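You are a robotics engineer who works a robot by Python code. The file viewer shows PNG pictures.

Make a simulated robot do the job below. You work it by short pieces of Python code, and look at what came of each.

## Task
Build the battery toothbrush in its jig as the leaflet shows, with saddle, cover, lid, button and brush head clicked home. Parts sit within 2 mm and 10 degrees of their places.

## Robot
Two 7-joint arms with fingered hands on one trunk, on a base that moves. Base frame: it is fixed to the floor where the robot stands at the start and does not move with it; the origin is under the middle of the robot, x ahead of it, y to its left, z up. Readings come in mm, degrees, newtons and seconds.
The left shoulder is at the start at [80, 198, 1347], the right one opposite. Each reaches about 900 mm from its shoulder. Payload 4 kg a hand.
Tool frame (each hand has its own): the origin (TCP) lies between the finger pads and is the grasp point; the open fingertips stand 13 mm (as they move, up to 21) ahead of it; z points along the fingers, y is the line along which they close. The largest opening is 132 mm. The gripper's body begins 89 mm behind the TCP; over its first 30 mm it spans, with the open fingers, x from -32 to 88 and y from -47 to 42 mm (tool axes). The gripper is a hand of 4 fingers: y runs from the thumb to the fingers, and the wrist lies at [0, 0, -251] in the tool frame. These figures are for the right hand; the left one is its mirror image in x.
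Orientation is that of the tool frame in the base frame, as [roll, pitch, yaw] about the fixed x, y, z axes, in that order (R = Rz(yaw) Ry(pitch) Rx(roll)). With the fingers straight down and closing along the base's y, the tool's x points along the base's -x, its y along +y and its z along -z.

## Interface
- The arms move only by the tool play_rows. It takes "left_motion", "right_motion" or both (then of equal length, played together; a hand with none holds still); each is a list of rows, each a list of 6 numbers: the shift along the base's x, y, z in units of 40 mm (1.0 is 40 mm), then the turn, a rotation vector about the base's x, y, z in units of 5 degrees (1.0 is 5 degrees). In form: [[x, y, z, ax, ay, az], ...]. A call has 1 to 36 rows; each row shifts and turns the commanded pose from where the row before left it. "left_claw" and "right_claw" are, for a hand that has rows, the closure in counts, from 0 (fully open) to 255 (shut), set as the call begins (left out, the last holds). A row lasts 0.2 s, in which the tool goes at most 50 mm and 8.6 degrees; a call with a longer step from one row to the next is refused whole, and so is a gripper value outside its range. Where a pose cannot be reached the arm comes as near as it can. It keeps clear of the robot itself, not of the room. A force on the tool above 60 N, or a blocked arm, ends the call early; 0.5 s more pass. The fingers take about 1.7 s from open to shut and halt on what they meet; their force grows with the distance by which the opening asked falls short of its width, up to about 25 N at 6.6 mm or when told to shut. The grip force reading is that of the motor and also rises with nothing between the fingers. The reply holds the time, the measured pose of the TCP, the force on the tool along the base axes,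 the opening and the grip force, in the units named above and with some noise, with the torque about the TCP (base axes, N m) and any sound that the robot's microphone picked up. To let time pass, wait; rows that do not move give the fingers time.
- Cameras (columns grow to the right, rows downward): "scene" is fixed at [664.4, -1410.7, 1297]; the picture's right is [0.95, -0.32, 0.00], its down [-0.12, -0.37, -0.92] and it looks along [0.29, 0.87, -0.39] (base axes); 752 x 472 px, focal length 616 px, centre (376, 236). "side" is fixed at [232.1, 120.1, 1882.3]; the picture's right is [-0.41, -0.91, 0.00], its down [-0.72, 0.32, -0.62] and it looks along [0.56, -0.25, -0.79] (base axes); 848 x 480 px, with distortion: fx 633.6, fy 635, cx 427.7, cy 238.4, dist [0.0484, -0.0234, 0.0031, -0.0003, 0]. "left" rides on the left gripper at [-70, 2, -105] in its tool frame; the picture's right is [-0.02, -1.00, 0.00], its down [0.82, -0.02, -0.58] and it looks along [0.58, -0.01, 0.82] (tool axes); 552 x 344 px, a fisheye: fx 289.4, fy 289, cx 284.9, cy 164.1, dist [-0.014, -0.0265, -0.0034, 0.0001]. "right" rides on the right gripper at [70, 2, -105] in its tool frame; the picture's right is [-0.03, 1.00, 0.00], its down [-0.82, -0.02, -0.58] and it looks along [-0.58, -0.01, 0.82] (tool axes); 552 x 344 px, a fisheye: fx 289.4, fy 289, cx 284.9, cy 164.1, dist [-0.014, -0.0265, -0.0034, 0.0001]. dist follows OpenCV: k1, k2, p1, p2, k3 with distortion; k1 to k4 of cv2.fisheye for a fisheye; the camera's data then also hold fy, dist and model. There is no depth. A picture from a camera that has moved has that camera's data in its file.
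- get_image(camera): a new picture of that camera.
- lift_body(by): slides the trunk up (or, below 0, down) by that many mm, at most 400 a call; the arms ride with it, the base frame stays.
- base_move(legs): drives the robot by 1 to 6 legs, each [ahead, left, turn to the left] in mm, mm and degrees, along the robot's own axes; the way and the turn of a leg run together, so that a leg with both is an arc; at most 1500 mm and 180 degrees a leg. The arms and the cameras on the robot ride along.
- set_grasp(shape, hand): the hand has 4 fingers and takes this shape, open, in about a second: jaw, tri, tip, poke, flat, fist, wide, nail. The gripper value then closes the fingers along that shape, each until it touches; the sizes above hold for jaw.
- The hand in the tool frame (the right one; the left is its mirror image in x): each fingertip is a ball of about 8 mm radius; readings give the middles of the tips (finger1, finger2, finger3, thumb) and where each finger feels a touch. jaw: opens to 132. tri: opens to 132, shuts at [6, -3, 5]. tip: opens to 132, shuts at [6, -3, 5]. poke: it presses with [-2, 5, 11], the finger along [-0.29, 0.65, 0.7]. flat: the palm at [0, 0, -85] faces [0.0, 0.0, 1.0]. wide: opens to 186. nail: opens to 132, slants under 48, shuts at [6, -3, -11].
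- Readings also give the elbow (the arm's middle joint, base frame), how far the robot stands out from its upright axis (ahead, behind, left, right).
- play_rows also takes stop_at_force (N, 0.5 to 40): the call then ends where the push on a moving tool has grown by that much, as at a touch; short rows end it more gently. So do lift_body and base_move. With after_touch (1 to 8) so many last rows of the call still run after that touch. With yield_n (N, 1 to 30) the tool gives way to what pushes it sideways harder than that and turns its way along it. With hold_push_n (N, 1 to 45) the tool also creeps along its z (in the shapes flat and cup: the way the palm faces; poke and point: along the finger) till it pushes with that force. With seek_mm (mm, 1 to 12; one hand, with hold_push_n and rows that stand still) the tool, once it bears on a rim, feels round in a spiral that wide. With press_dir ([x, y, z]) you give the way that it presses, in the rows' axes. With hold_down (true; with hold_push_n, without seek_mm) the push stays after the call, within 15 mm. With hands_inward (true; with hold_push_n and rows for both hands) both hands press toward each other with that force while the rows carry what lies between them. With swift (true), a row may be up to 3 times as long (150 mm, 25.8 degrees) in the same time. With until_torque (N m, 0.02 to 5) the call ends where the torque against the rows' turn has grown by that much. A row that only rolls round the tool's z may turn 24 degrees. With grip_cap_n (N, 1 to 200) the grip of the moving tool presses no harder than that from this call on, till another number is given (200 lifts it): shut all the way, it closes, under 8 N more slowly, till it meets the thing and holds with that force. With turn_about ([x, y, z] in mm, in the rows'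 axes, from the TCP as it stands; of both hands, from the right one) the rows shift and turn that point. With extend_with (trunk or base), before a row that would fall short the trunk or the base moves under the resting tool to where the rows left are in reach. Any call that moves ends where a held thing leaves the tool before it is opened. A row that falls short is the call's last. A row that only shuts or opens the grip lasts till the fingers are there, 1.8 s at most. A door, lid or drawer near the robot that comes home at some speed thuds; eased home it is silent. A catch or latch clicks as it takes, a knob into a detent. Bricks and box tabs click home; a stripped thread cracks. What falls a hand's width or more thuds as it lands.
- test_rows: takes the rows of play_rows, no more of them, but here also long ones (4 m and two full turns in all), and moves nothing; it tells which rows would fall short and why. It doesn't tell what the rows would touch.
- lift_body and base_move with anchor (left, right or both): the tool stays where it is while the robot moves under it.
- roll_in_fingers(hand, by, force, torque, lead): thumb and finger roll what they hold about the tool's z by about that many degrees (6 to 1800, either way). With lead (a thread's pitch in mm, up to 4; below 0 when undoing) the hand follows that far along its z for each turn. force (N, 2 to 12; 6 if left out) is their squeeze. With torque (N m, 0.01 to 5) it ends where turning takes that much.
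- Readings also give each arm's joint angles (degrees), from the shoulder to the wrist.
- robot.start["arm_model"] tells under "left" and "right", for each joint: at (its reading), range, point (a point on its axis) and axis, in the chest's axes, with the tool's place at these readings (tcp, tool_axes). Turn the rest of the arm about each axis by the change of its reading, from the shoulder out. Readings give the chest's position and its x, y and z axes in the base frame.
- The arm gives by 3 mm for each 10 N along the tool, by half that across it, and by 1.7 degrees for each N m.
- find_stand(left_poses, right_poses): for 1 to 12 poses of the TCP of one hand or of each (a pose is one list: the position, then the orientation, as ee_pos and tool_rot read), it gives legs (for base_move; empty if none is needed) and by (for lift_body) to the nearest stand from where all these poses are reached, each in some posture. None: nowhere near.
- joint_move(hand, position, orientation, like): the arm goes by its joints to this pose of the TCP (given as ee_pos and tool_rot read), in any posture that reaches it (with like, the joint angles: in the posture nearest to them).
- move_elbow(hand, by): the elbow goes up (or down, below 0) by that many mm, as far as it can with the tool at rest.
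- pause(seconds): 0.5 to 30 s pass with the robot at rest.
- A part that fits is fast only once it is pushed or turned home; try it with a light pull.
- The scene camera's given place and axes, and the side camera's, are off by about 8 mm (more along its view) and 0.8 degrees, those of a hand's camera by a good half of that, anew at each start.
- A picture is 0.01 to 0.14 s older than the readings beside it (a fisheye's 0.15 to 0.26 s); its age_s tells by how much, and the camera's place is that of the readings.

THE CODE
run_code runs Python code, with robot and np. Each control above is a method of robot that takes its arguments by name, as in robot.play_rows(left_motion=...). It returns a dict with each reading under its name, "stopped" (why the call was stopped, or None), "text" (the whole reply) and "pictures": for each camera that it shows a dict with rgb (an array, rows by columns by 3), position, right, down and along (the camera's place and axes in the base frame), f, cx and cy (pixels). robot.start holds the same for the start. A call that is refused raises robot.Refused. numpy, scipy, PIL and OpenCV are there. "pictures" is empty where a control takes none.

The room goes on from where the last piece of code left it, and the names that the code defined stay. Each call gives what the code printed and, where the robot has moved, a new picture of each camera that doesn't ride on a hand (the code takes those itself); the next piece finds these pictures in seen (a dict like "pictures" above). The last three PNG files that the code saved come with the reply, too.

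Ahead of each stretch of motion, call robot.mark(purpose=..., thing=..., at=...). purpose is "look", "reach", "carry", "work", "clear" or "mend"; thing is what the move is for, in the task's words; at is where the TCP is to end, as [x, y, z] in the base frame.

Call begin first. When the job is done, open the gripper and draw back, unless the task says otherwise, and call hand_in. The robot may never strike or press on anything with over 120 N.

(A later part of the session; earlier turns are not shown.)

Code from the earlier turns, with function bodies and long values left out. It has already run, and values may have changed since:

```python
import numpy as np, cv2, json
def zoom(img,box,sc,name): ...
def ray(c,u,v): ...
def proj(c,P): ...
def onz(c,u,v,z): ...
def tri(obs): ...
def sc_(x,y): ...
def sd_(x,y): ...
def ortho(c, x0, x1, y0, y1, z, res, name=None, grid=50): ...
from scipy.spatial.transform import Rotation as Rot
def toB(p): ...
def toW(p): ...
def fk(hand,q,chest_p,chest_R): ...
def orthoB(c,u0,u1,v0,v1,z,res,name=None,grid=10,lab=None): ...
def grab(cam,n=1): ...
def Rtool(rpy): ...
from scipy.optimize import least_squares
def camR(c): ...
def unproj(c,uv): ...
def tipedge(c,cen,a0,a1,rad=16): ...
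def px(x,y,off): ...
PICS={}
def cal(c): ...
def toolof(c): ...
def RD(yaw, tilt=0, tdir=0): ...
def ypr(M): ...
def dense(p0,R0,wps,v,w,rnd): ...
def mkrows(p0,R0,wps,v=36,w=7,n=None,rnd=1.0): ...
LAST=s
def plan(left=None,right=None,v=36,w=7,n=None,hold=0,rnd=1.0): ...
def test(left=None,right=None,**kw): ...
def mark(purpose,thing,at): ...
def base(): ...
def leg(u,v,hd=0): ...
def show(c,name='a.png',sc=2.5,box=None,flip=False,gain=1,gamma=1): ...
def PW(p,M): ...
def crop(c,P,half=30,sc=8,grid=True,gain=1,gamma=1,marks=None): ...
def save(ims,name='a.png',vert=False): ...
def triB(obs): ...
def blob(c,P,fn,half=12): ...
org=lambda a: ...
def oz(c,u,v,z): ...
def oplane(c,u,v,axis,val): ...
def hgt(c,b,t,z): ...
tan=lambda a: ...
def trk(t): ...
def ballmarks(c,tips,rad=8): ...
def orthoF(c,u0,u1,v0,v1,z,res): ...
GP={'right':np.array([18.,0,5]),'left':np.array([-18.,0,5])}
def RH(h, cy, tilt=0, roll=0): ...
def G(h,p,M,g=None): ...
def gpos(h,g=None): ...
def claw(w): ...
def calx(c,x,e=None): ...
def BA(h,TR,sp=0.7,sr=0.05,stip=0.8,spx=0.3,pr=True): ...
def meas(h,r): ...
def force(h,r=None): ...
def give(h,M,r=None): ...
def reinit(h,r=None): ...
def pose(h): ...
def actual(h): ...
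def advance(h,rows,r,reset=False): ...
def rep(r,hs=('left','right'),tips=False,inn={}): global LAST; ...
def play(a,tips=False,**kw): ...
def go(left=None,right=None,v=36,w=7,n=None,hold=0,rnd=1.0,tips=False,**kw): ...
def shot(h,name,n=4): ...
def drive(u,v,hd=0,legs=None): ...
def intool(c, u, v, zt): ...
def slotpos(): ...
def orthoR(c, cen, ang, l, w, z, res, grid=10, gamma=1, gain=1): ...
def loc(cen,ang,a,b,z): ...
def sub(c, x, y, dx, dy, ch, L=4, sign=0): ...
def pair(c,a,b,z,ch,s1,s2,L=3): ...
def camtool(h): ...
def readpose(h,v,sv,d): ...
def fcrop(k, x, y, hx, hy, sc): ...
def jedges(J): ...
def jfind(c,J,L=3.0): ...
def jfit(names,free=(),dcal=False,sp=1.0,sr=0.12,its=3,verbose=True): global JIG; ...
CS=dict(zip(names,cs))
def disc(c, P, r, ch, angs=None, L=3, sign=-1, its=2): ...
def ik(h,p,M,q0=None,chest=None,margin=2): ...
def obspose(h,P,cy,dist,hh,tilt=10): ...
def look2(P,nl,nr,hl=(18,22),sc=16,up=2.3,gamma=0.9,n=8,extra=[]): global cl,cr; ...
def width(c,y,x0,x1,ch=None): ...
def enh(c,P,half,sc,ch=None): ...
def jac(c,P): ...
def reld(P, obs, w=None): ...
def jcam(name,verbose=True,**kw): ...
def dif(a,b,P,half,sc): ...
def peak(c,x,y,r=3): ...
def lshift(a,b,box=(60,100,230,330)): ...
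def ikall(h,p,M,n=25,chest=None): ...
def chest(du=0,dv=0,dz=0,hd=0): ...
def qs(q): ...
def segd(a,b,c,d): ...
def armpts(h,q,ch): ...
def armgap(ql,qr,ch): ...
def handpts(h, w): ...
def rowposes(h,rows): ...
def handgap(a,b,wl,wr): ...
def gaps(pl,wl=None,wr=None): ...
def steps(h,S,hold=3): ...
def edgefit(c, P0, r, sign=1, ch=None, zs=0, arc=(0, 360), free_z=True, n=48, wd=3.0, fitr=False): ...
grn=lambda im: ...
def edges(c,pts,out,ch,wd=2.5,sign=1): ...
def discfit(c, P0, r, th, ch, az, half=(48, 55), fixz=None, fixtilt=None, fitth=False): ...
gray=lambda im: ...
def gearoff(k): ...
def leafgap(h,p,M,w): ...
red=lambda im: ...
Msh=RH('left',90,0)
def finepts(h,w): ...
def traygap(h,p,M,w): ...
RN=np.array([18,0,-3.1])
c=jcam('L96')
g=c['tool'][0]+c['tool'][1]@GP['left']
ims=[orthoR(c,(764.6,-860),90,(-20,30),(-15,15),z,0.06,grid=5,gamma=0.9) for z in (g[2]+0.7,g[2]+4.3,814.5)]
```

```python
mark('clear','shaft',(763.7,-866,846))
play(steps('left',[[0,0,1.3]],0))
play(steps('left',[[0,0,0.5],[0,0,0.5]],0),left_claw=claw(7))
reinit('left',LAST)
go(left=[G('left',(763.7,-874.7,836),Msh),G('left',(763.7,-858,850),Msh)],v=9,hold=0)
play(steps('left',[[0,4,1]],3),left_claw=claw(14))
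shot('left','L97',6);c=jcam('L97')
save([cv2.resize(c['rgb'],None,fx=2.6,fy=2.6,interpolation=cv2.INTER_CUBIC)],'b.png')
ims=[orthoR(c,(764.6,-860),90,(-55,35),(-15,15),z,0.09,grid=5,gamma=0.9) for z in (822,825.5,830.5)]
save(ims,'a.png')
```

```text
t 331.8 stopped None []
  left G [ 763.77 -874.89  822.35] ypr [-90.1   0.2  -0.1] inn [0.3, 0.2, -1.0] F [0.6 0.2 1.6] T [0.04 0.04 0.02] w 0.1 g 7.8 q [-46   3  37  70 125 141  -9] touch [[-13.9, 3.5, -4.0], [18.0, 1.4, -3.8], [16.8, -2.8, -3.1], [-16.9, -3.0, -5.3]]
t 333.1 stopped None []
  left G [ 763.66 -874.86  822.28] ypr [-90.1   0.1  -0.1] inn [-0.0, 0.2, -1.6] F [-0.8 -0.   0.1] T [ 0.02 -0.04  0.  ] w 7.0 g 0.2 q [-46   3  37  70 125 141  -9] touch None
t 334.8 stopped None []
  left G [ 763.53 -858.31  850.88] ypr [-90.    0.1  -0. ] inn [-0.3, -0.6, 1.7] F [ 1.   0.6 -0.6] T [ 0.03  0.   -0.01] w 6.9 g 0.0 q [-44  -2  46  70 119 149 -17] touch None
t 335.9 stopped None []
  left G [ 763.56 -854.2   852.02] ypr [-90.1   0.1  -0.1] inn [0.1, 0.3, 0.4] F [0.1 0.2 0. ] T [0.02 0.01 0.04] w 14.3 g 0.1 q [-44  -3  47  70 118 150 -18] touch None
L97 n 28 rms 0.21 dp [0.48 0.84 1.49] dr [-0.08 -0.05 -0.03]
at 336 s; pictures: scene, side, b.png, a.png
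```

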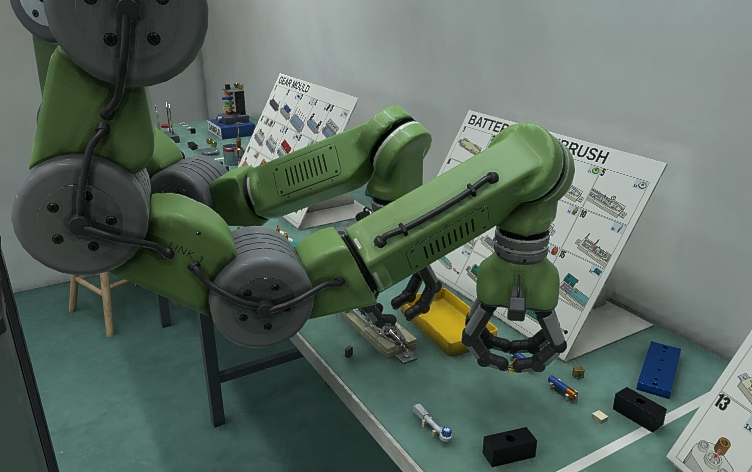

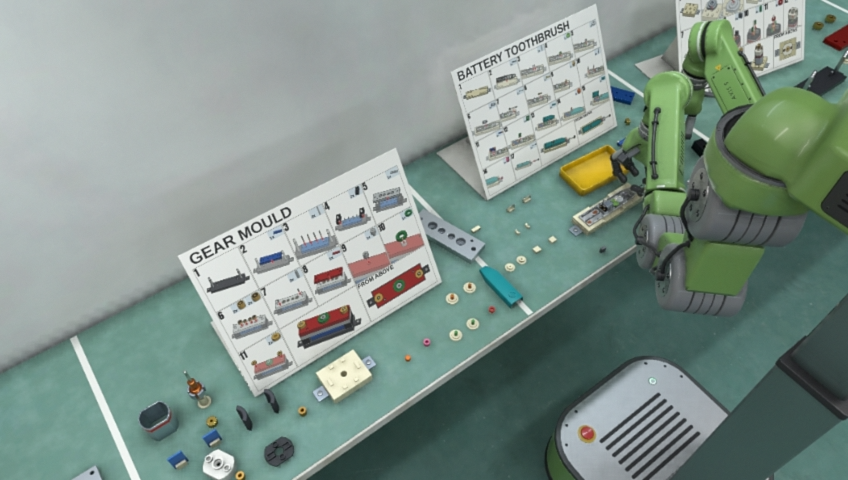

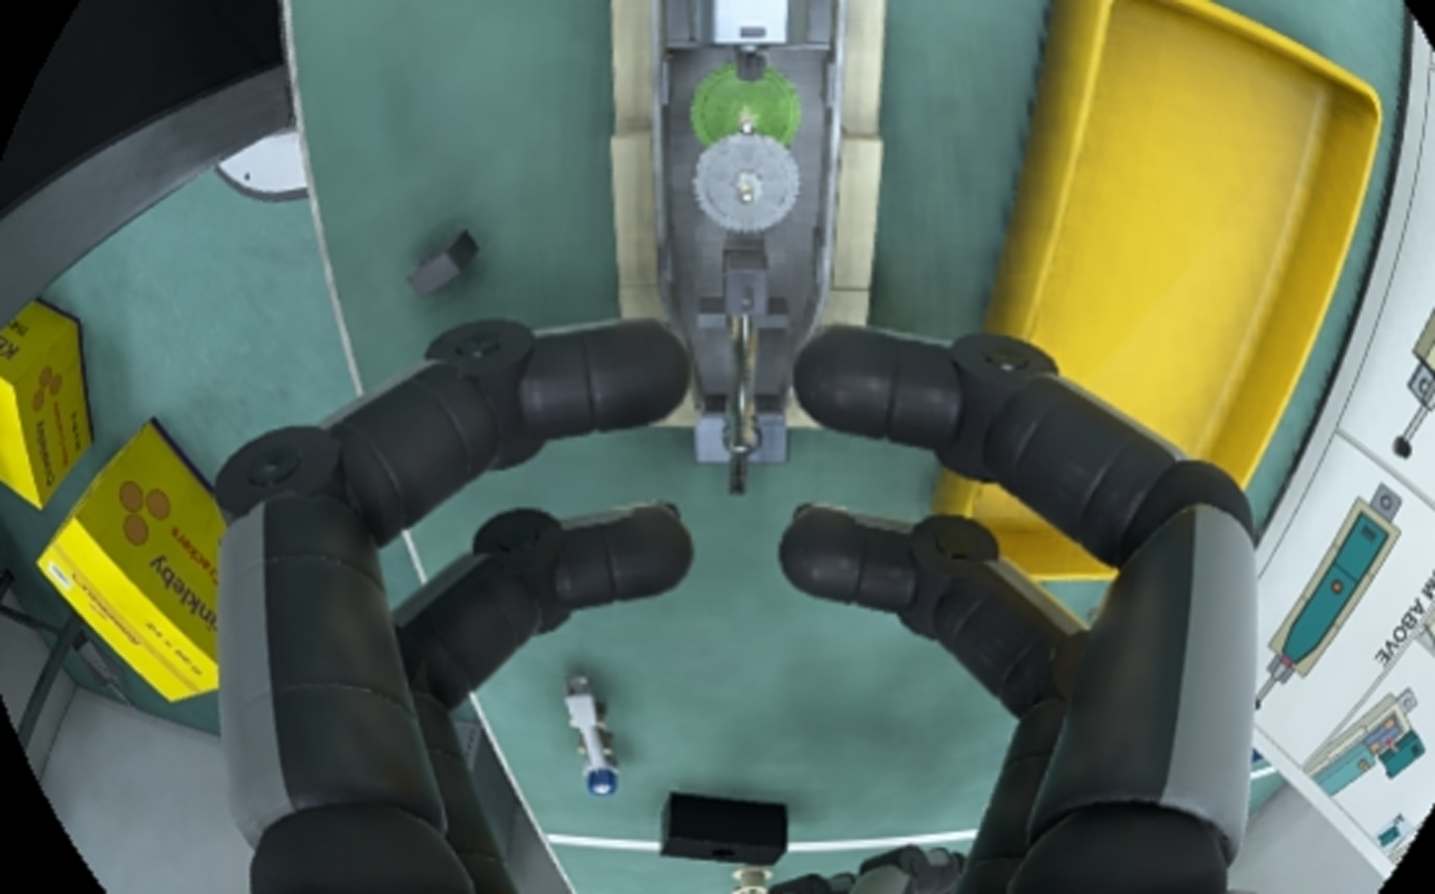

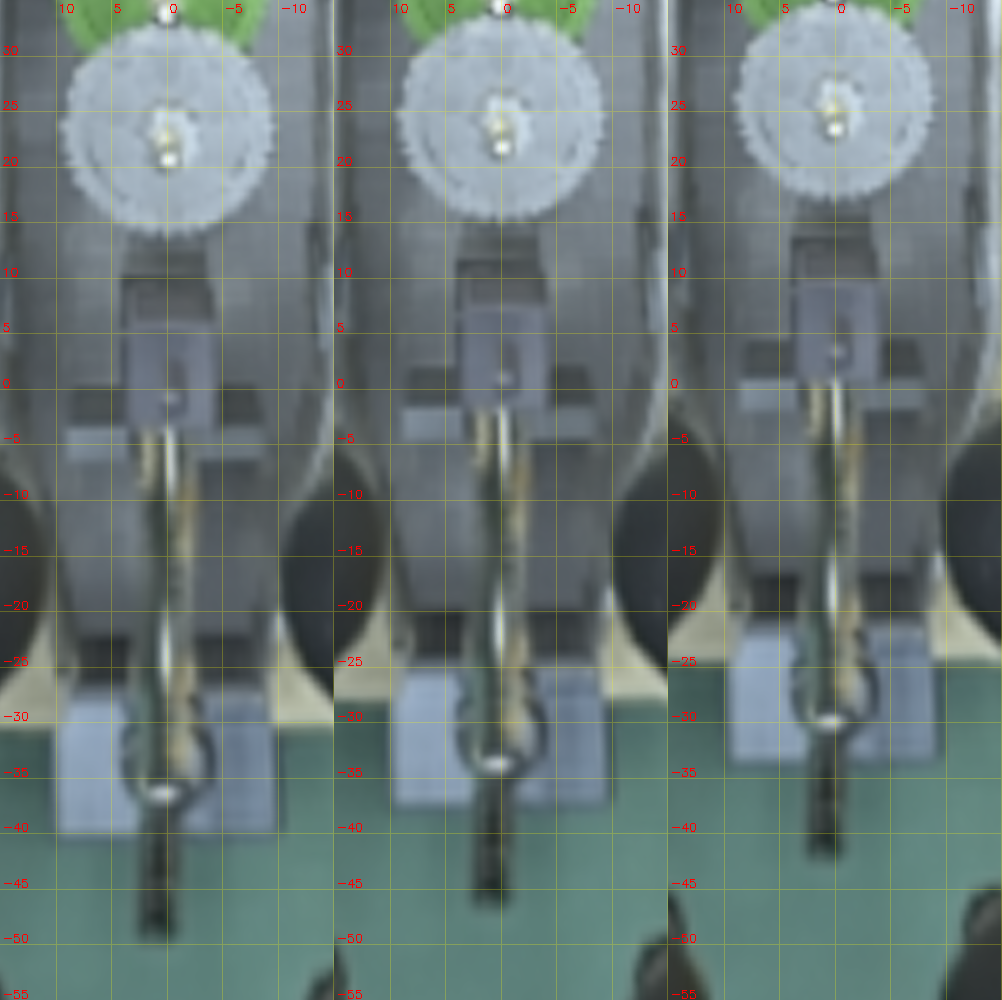

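```python
cr=shot('right','R85',6)
print(proj(cr,toW(np.array([764.6,-880,822.]))))
c=CS['L97']
ax=[(764.6,v,821.7) for v in range(-862,-916,-4)]
save([crop(c,(764.6,-875,822),(30,60),8,gamma=0.8),crop(c,(764.6,-875,822),(30,60),8,gamma=0.8,marks=[([(764.6+4,-862,825.1),(764.6+4,-852,825.1),(764.6+4,-852,818.3),(764.6+2,-913.5,822.5)],(255,0,0))])],'a.png')
save([cv2.resize(cr['rgb'],None,fx=2.6,fy=2.6,interpolation=cv2.INTER_CUBIC)],'b.png')
s=grab('scene',8)
save([crop(s,(764.6,-870,822),(40,30),14)],'c.png')
```

```text
[[471.44 217.78]]
crop origin 255 80 scale 8
crop origin 255 80 scale 8
crop origin 351 301 scale 14
at 336 s; pictures: a.png, b.png, c.png
```

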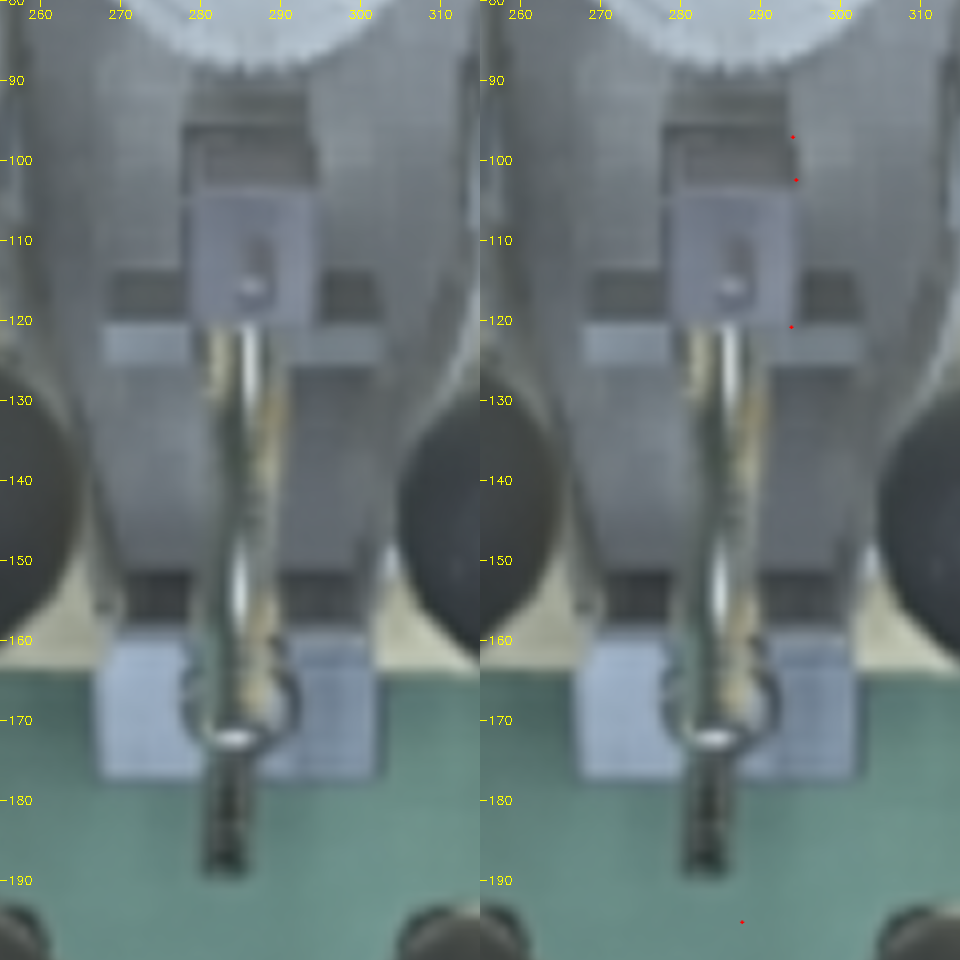

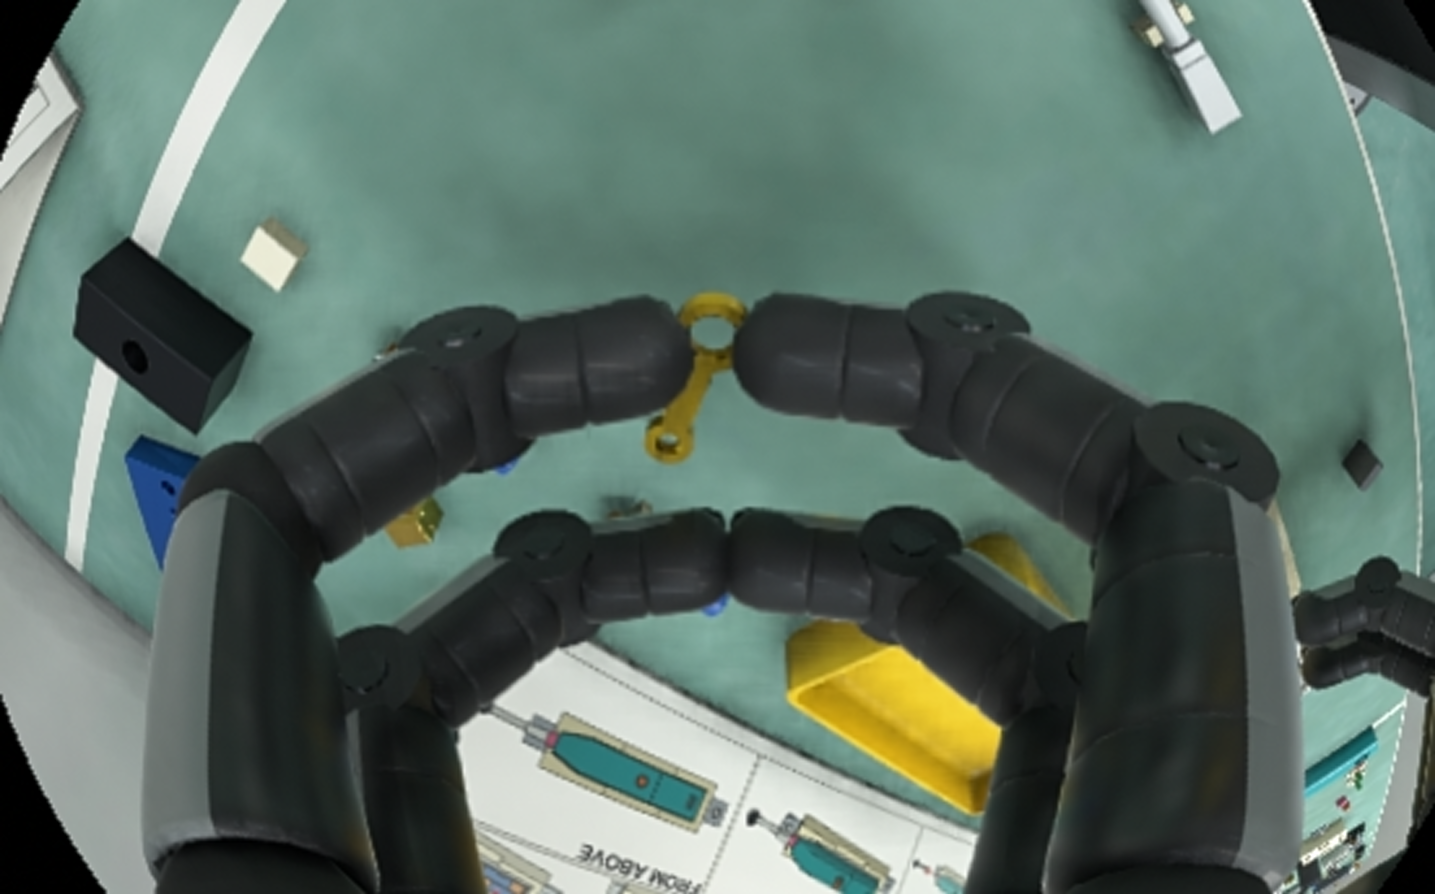

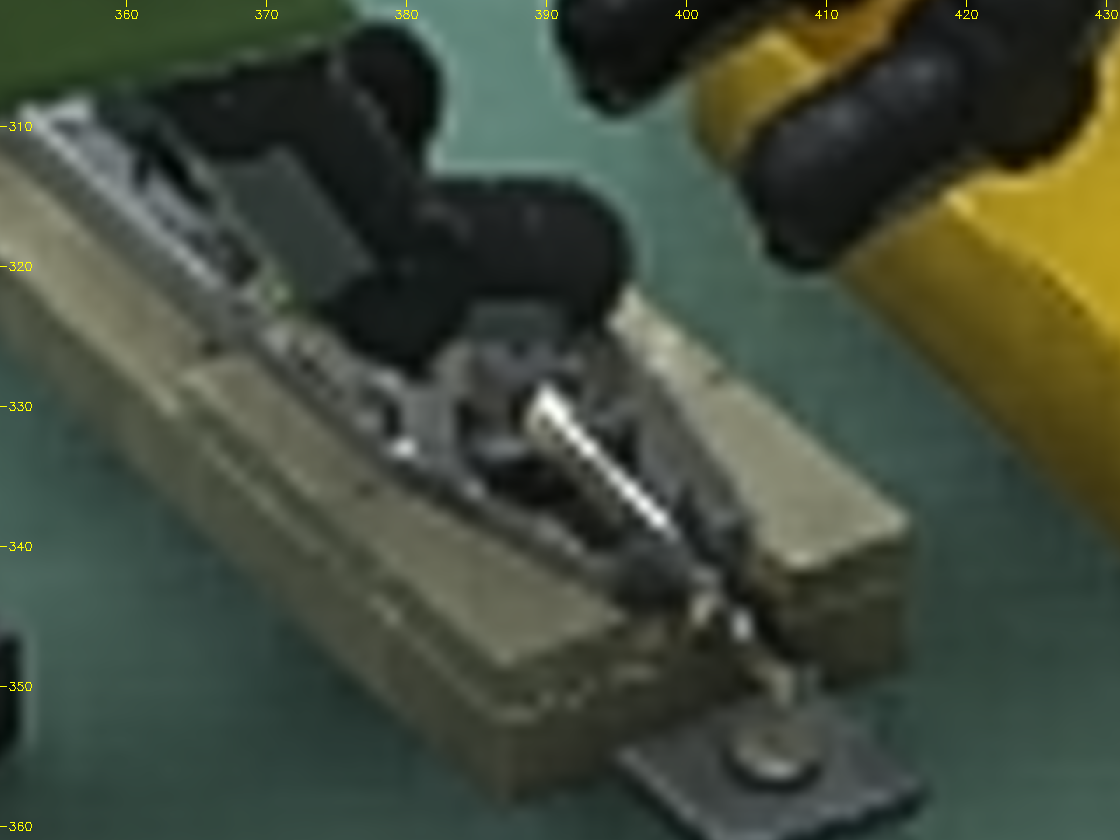

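```python
def prof(c,u,z,v0,v1,hw=1.0):
    vs=np.arange(v0,v1,-0.1);o=[]
    for du in np.linspace(-hw,hw,5):
        uv=proj(c,toW(np.stack([np.full_like(vs,u+du),vs,np.full_like(vs,z)],1))).astype(np.float32)
        o.append(cv2.remap(c['rgbf'],uv[None,:,0],uv[None,:,1],cv2.INTER_CUBIC)[0])
    return vs,np.mean(o,0)
ims=[]
for k,cen,z in (('L88',(832.5,-598.5),807.5),('L89',(833,-598.5),807.5),('L96',(764.4,-861.8),822.6),('L97',(764.6,-861.8),821.9)):
    c=CS.get(k) or cal(PICS[k]);print(k,(toB(c['position'])-[*cen,z]).round(1))
    ims.append(orthoR(c,cen,90,(-55,16),(-9,9),z,0.065,grid=5,gamma=0.8))
save(ims,'a.png')
s=grab('scene',8)
J=[(764.6+a*24.9,-893.35,z) for a in (-1,1) for z in (800,818)]
save([crop(s,(764.6,-885,818),(30,26),18,marks=[(J,(0,255,255)),([(764.6,v,821.7) for v in (-862,-875,-887,-896.5,-913)],(255,0,0))])],'c.png')
```

```text
L88 [ -1.   43.9 114.9]
L89 [ -0.9  44.  100. ]
L96 [-2.1 43.7 99.7]
L97 [ -1.6  65.1 131.4]
crop origin 366 313 scale 18
at 336 s; pictures: a.png, c.png
```

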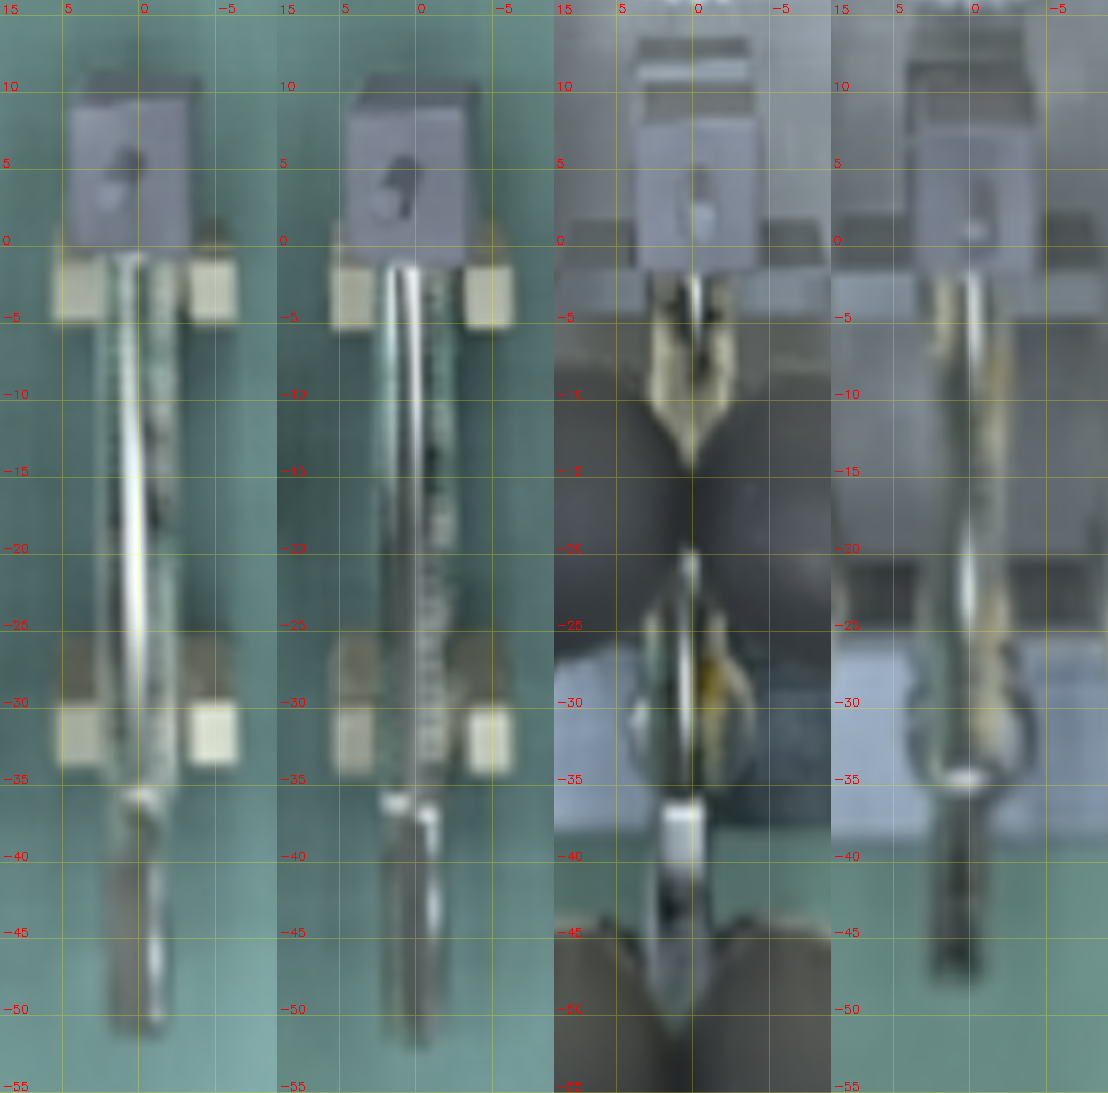

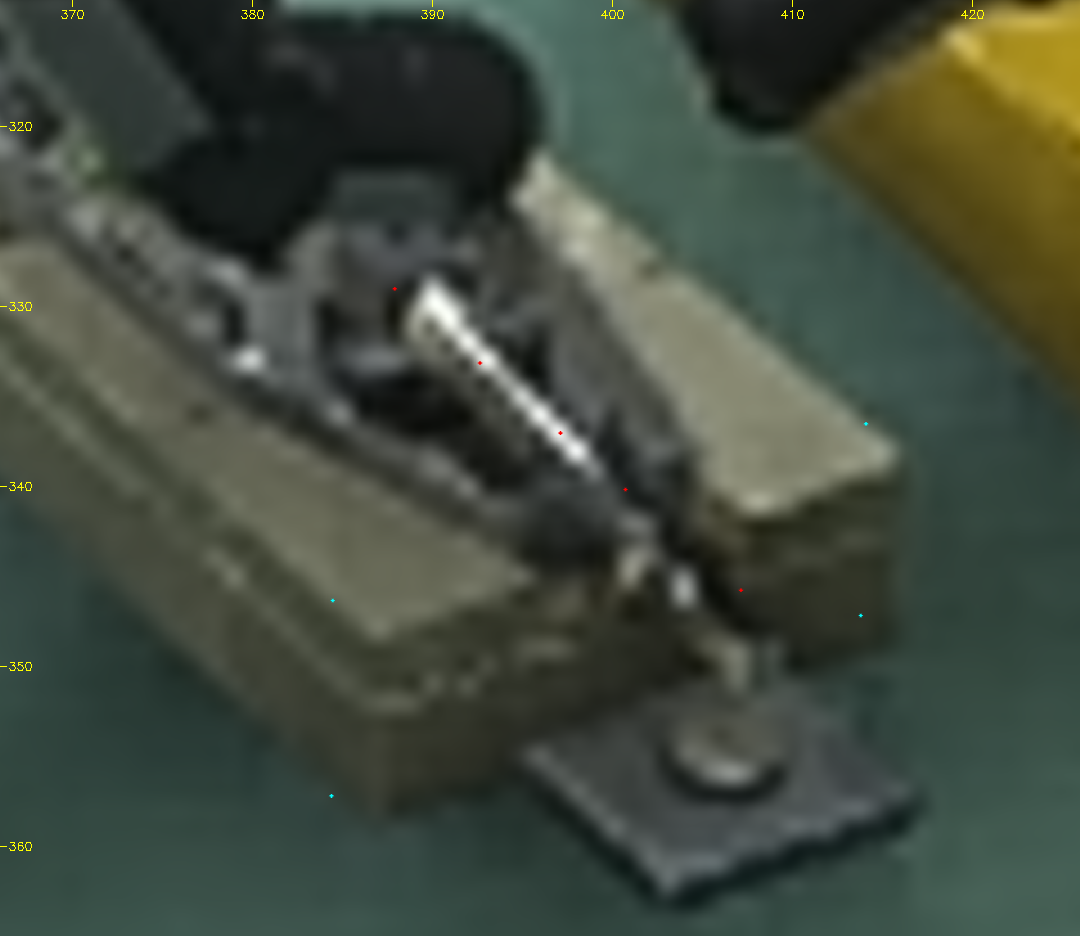

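```python
cams={'L88':(43.9,114.9),'L89':(44,100.),'L96':(43.7,99.7),'L97':(65.1,131.4)}
obs={'L88':dict(ft=-0.4,rt=9.5,pt=3.2,st=-35.6,tp=-51.4),'L89':dict(ft=-1.1,rt=8.9,pt=2.6,st=-36.2,tp=-52.1),'L96':dict(ft=-1.7,rt=8.2,pt=1.9,st=-36.6,rb=10.6),'L97':dict(ft=-1.7,rt=7.8,pt=1.0,st=-34.6,tp=-47.8,rb=11.9)}
def f(x,z97):
    S=dict(ft=(0,3.4),rt=(x[0],3.4),rb=(x[0],x[4]),pt=(x[1],x[9]),st=(x[2],2.5),tp=(x[3],1.2));o=[]
    po={'L88':(x[5],0,0),'L89':(x[6],0,0),'L96':(x[7],0,0),'L97':(x[8],z97,np.radians(x[10]))}
    for k in obs:
        v0,z0,t=po[k];cv,cz=cams[k]
        for n,val in obs[k].items():
            s,h=S[n];v=v0+s*np.cos(t)-h*np.sin(t);z=z0+s*np.sin(t)+h*np.cos(t);o.append(cv-(cv-v)*cz/(cz-z)-val)
    return np.r_[o,(x[9]-8.5)*0.2]
for z97 in (-1,0,1,2,3,4):
    o=least_squares(f,[9.7,5,-34,-50,-3.4,0,0,0,0,8.5,0],args=(z97,));print(z97,o.x.round(1),np.round(np.sqrt(np.mean(o.fun**2)),2))
ims=[crop(CS[k],(764.6,-885,818),(32,30),12,gamma=0.8) for k in ('R13','R57')]
save(ims,'a.png')
save([crop(CS['L75'],(764.6,-875,818),(35,40),11,gamma=0.8),crop(CS['R58'],(764.6,-878,818),(45,40),11,gamma=0.8)],'b.png')
```

```text
-1 [  9.6   5.4 -34.7 -51.2  -4.5   0.8   0.5  -0.1  -0.2   8.    4.4] 0.18
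0 [  9.6   5.3 -34.7 -51.2  -4.3   0.8   0.5  -0.1   0.4   7.9   4.8] 0.17
1 [  9.6   5.3 -34.7 -51.2  -4.2   0.8   0.5  -0.1   0.9   7.8   5.3] 0.16
2 [  9.6   5.3 -34.7 -51.2  -4.    0.8   0.5  -0.1   1.4   7.7   5.7] 0.15
3 [  9.6   5.2 -34.7 -51.2  -3.9   0.8   0.5  -0.1   1.9   7.6   6.1] 0.14
4 [  9.6   5.2 -34.7 -51.2  -3.8   0.8   0.5  -0.1   2.4   7.4   6.5] 0.14
crop origin 254 245 scale 12
crop origin 256 214 scale 12
crop origin 247 92 scale 11
crop origin 289 29 scale 11
at 336 s; pictures: a.png, b.png
```

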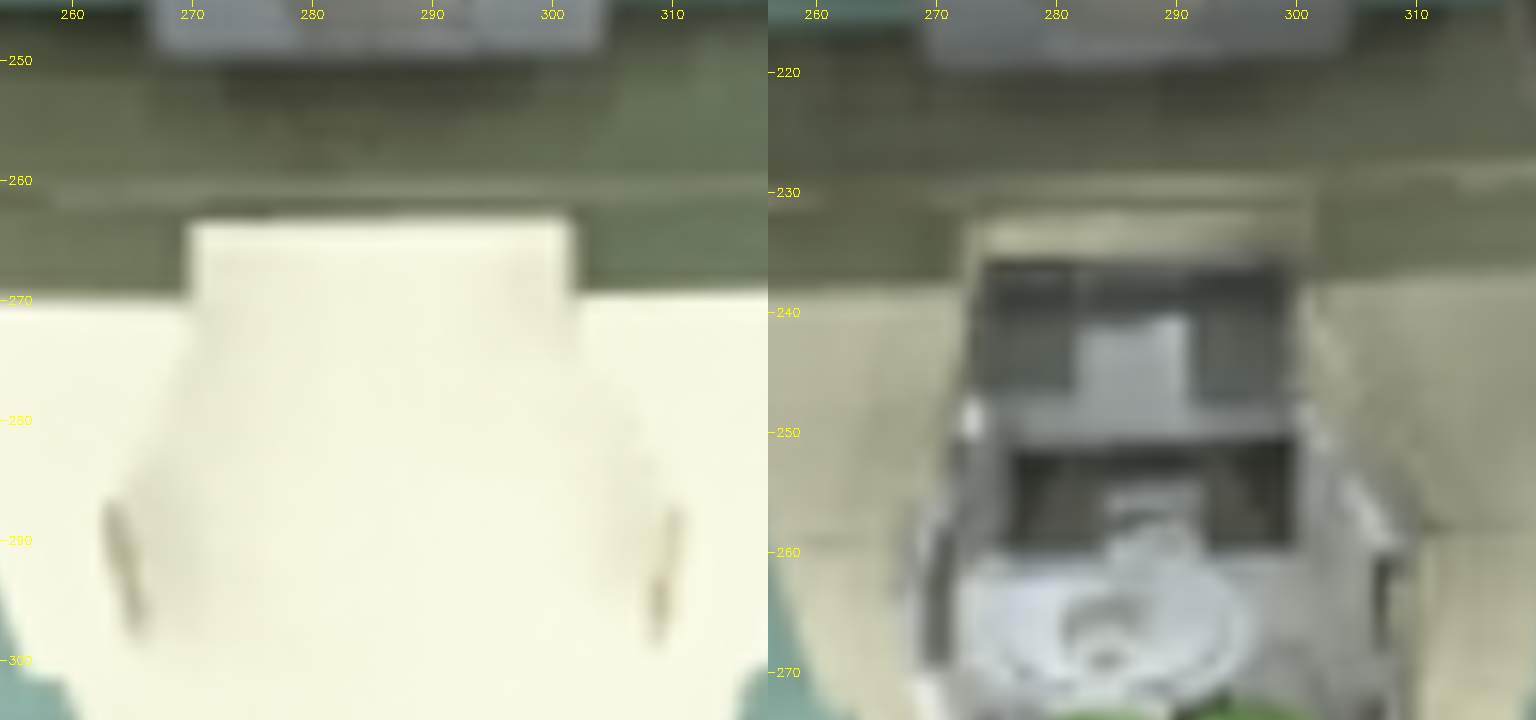

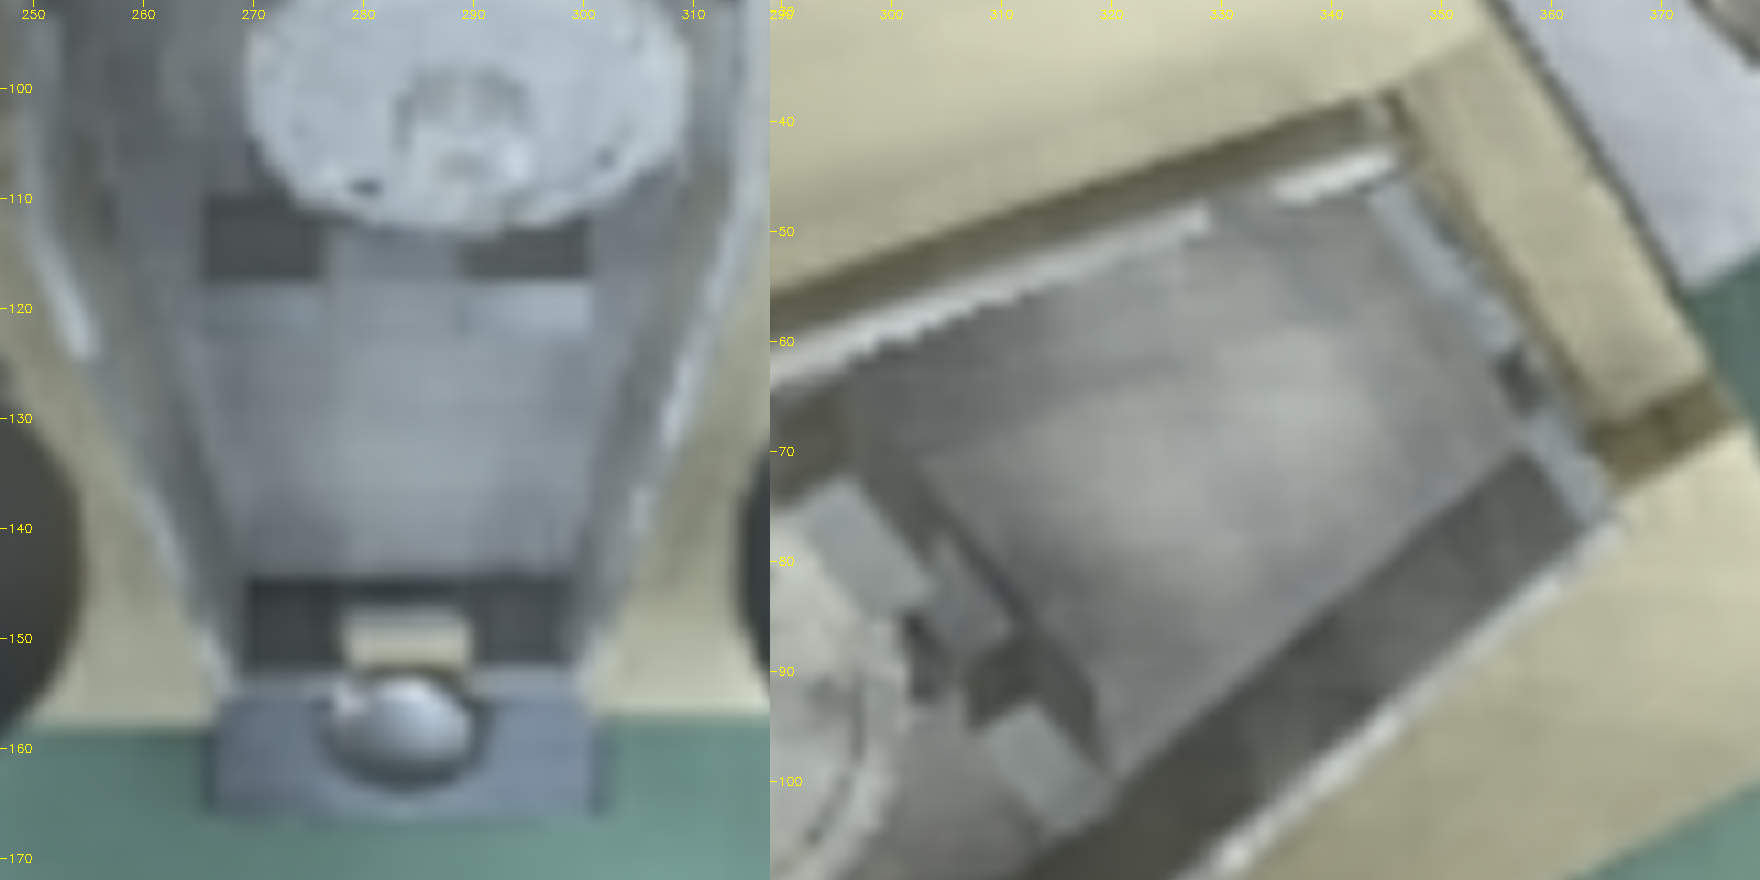

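```python
def ringpieces(cx,cy,r0,r1,z0,z1,n=20):
    a=np.linspace(0,2*np.pi,n+1);o=[]
    for i in range(n):
        o.append(np.array([(cx+r*np.cos(t),cy+r*np.sin(t),z) for r in (r0,r1) for t in (a[i],a[i+1]) for z in (z0,z1)]))
    return o
def boxp(x0,x1,y0,y1,z0,z1): return np.array([(x,y,z) for x in (x0,x1) for y in (y0,y1) for z in (z0,z1)],float)
def cylp(cx,cy,r,z0,z1,n=24): return np.array([(cx+r*np.cos(t),cy+r*np.sin(t),z) for t in np.linspace(0,2*np.pi,n,endpoint=False) for z in (z0,z1)])
def raster(c,pieces,p,R,box,ss=8,blur=0.6):
    x0,y0,x1,y1=box;im=np.zeros(((y1-y0)*ss,(x1-x0)*ss),np.uint8)
    allp=np.vstack(pieces);uv=proj(c,toW(p+allp@R.T));k=0
    for P in pieces:
        q=(uv[k:k+len(P)]-[x0-0.5,y0-0.5])*ss-0.5;k+=len(P)
        h=cv2.convexHull(np.round(q*16).astype(np.int32));cv2.fillConvexPoly(im,h,255,cv2.LINE_8,4)
    f=cv2.GaussianBlur(im.astype(np.float32)/255,(0,0),blur*ss)
    return cv2.resize(f,(x1-x0,y1-y0),interpolation=cv2.INTER_AREA)
def silfit(views,model,p,R,free=(0,1,2,3,4,5),prior=None,ex0=(),show_=True,sc=10,blur=0.6):
    # views: (c,box,mask,weight); model(extra)->pieces
    ex0=np.array(ex0,float);free=list(free)
    def un(x):
        d=np.zeros(6);d[free]=x[:len(free)];return p+d[:3],Rot.from_rotvec(np.radians(d[3:])).as_matrix()@R,ex0+x[len(free):],d
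    def f(x):
        P,Rr,e,d=un(x);pc=model(e);o=[((raster(c,pc,P,Rr,b,blur=blur)-m)*w).ravel() for c,b,m,w in views]
        if prior is not None: o.append(np.atleast_1d(prior(P,Rr,e,d)))
        return np.concatenate(o)
    x=np.zeros(len(free)+len(ex0));st=np.array([0.08 if i<3 else 0.5 for i in free]+[0.06]*len(ex0))
    for it in range(14):
        r=f(x);J=np.stack([(f(x+st*np.eye(len(x))[i])-f(x-st*np.eye(len(x))[i]))/2 for i in range(len(x))],1)
        dx=-np.linalg.solve(J.T@J+0.003*np.eye(len(x)),J.T@r);dx*=min(1,12/np.abs(dx).max());x=x+dx*st
        if np.abs(dx).max()<0.08: break
    P,Rr,e,d=un(x);r=f(x);ims=[]
    if show_:
        for c,b,m,w in views:
            im=cv2.resize(c['rgb'][b[1]:b[3],b[0]:b[2]],None,fx=sc,fy=sc,interpolation=cv2.INTER_CUBIC)
            a=cv2.resize(raster(c,model(e),P,Rr,b,blur=0.3),None,fx=sc,fy=sc,interpolation=cv2.INTER_CUBIC)
            cs,_=cv2.findContours((a>0.5).astype(np.uint8),cv2.RETR_LIST,cv2.CHAIN_APPROX_NONE);cv2.drawContours(im,cs,-1,(255,0,0),1);ims.append(im)
    return P,Rr,e,float(np.sum(r**2)),ims
def yview(c,box):
    a=c['rgbf'][box[1]:box[3],box[0]:box[2]];R_,G_,B_=a[...,0],a[...,1],a[...,2]
    y=(R_-B_)/(R_+B_+12);m=np.clip((y+0.05)/0.6,0,1)
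    dark=((a.max(2)<78)&(y<0.15)&(np.abs(G_-R_)<10)).astype(np.uint8)
    w=1-cv2.dilate(cv2.morphologyEx(dark,cv2.MORPH_OPEN,np.ones((3,3),np.uint8)),np.ones((3,3),np.uint8)).astype(float)
    return c,box,m,w
def linkm(e):
    L,ro,ri,so,si,bw,t=e
    return ringpieces(0,0,ri,ro,-t,0)+ringpieces(L,0,si,so,-t,0,12)+[boxp(ri+0.3,L-si-0.3,-bw,bw,-t,0)]
Rz=lambda a:Rot.from_euler('z',a,degrees=True).as_matrix()
v=[yview(cal(PICS['R81']),(250,100,300,182))]
P,Rr,LE,cost,ims=silfit(v,linkm,np.array([813,-1012.5,802.]),Rz(41),free=(0,1,5),ex0=(20,5.7,3.4,3.85,1.65,2.15,2.0))
print(P,ypr(Rr) if False else Rot.from_matrix(Rr).as_euler('zyx',degrees=True),LE,cost)
out=ims
for k in ('R82','R85'):
    c=cal(PICS[k]);p,M=PICS[k]['tool'];g=p+M@RN
    v=[yview(c,(240,104,296,186))]
    P,Rr,e,cost,ims=silfit(v,lambda e:linkm(LE),g+[0,0,2],Rz(33 if k=='R82' else 25),prior=lambda P,R,e,d:[d[2]/0.7*0.3,d[3]/8*0.3,d[4]/8*0.3])
    print(k,'big top in tool',M.T@(P-p),'small',M.T@(P+Rr@[LE[0],0,0]-p),'euler',Rot.from_matrix(Rr).as_euler('ZYX',degrees=True),cost);out+=ims
save(out,'a.png')
```

```text
[  812.69 -1012.54   802.  ] [40.49  0.   -0.  ] [20.08  5.68  3.25  3.85  1.12  2.33  2.53] 13.40534453428834
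R82 big top in tool [17.45 -0.43 -4.67] small [-1.93 -5.67 -4.32] euler [32.67 -1.26  0.88] 19.0345351674538
R85 big top in tool [15.51 -1.35  0.26] small [-2.98 -9.13 -0.64] euler [25.27 -4.32  8.2 ] 38.63583913806672
at 336 s; pictures: a.png
```

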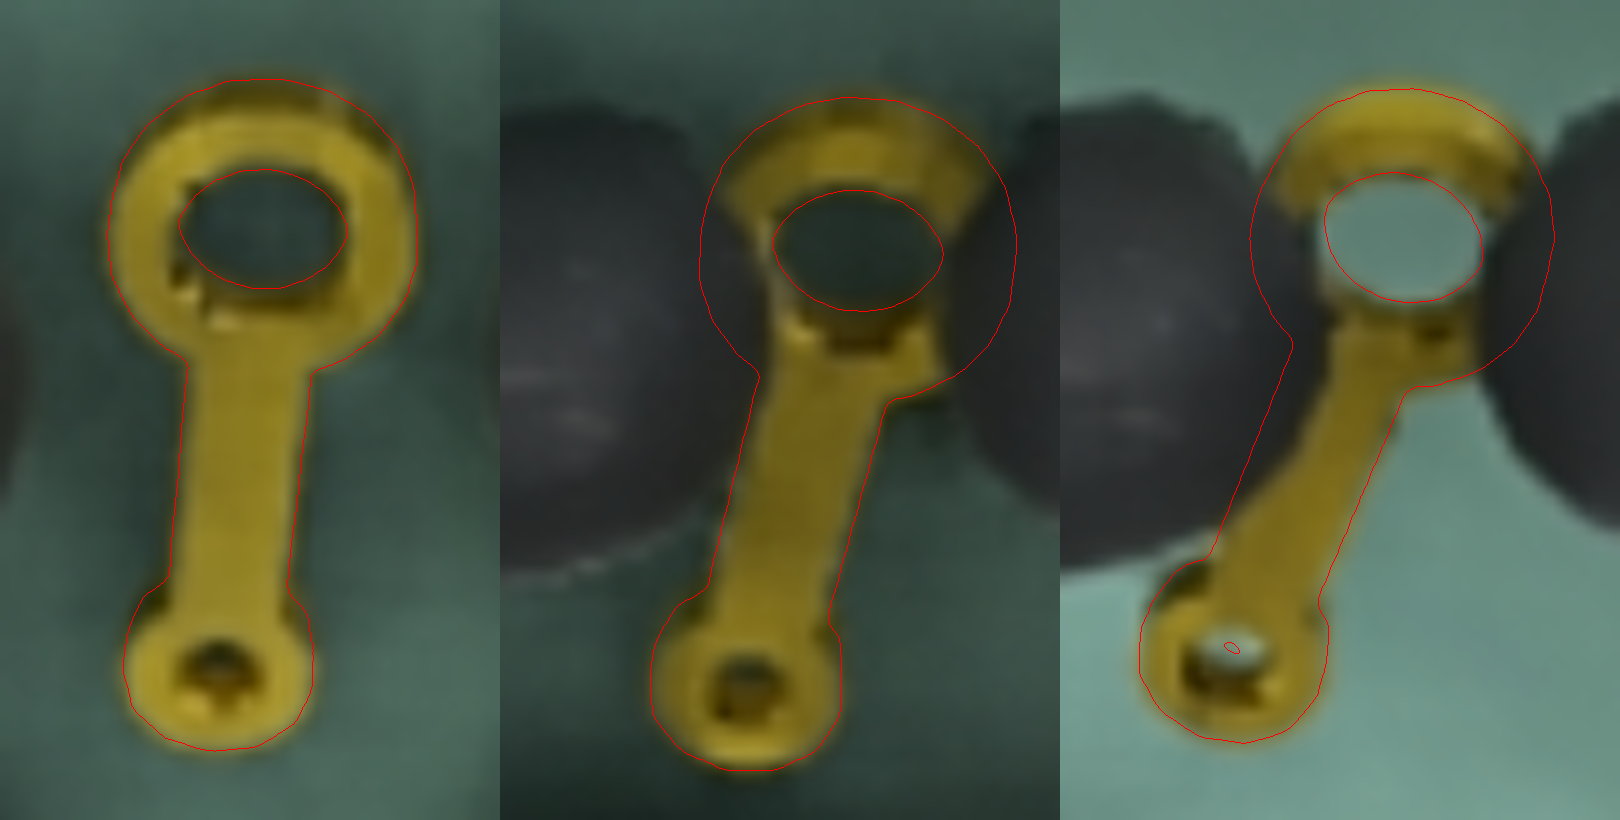

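```python
def yview(c,box):
    a=c['rgbf'][box[1]:box[3],box[0]:box[2]];R_,G_,B_=a[...,0],a[...,1],a[...,2]
    y=(R_*0.8+G_*0.2-B_).astype(np.float32);k=np.ones((5,5),np.uint8)
    hi=np.maximum(cv2.dilate(cv2.GaussianBlur(y,(0,0),0.5),np.ones((4,4),np.uint8)),45);lo=np.minimum(cv2.erode(y,k),2)
    rel=(R_-B_)/(R_+B_+12)
    m=np.maximum(np.clip((y-lo)/(hi-lo),0,1),np.clip((rel-0.45)/0.15,0,1))
    dark=((a.max(2)<78)&(rel<0.15)&(np.abs(G_-R_)<10)).astype(np.uint8)
    w=1-cv2.dilate(cv2.morphologyEx(dark,cv2.MORPH_OPEN,np.ones((3,3),np.uint8)),np.ones((3,3),np.uint8)).astype(float)
    return c,box,m,w
v=[yview(cal(PICS['R81']),(250,100,300,182))]
P,Rr,LE,cost,ims=silfit(v,linkm,np.array([813,-1012.5,802.3]),Rz(41),free=(0,1,5),ex0=(20,5.7,3.4,3.85,1.65,2.15,2.3),prior=lambda P,R,e,d:[(e[4]-1.7)/0.05])
print(P,Rot.from_matrix(Rr).as_euler('ZYX',degrees=True),LE,cost)
out=ims
for k,zt in (('R82',-5.2),('R83',-4.3),('R85',-4.3)):
    c=cal(PICS[k]);p,M=PICS[k]['tool'];g=p+M@[17.5,-0.5,zt]
    v=[yview(c,(240,104,296,186))]
    P,Rr,e,cost,ims=silfit(v,lambda e:linkm(LE),g,Rz(33 if k=='R82' else 25),prior=lambda P,R,e,d:[d[2]/0.1,d[3]/8*0.3,d[4]/8*0.3])
    print(k,'big top in tool',M.T@(P-p),'small',M.T@(P+Rr@[LE[0],0,0]-p),'euler',Rot.from_matrix(Rr).as_euler('ZYX',degrees=True),cost);out+=ims
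save(out[:1]+out[2:],'a.png')
```

```text
[  812.67 -1012.64   802.3 ] [40.5  0.   0. ] [20.07  5.58  3.56  3.75  1.7   2.27  3.19] 29.587708305310876
R82 big top in tool [17.69 -0.45 -5.21] small [-1.65 -5.79 -4.57] euler [32.38 -0.43  3.93] 28.08867665869851
R83 big top in tool [17.61 -1.05 -4.3 ] small [-1.02 -8.52 -3.93] euler [25.9  -1.2   4.94] 28.86580187203679
R85 big top in tool [17.7  -1.07 -4.3 ] small [-0.85 -8.73 -4.04] euler [25.71 -1.02  5.23] 31.656849546060748
at 336 s; pictures: a.png
```

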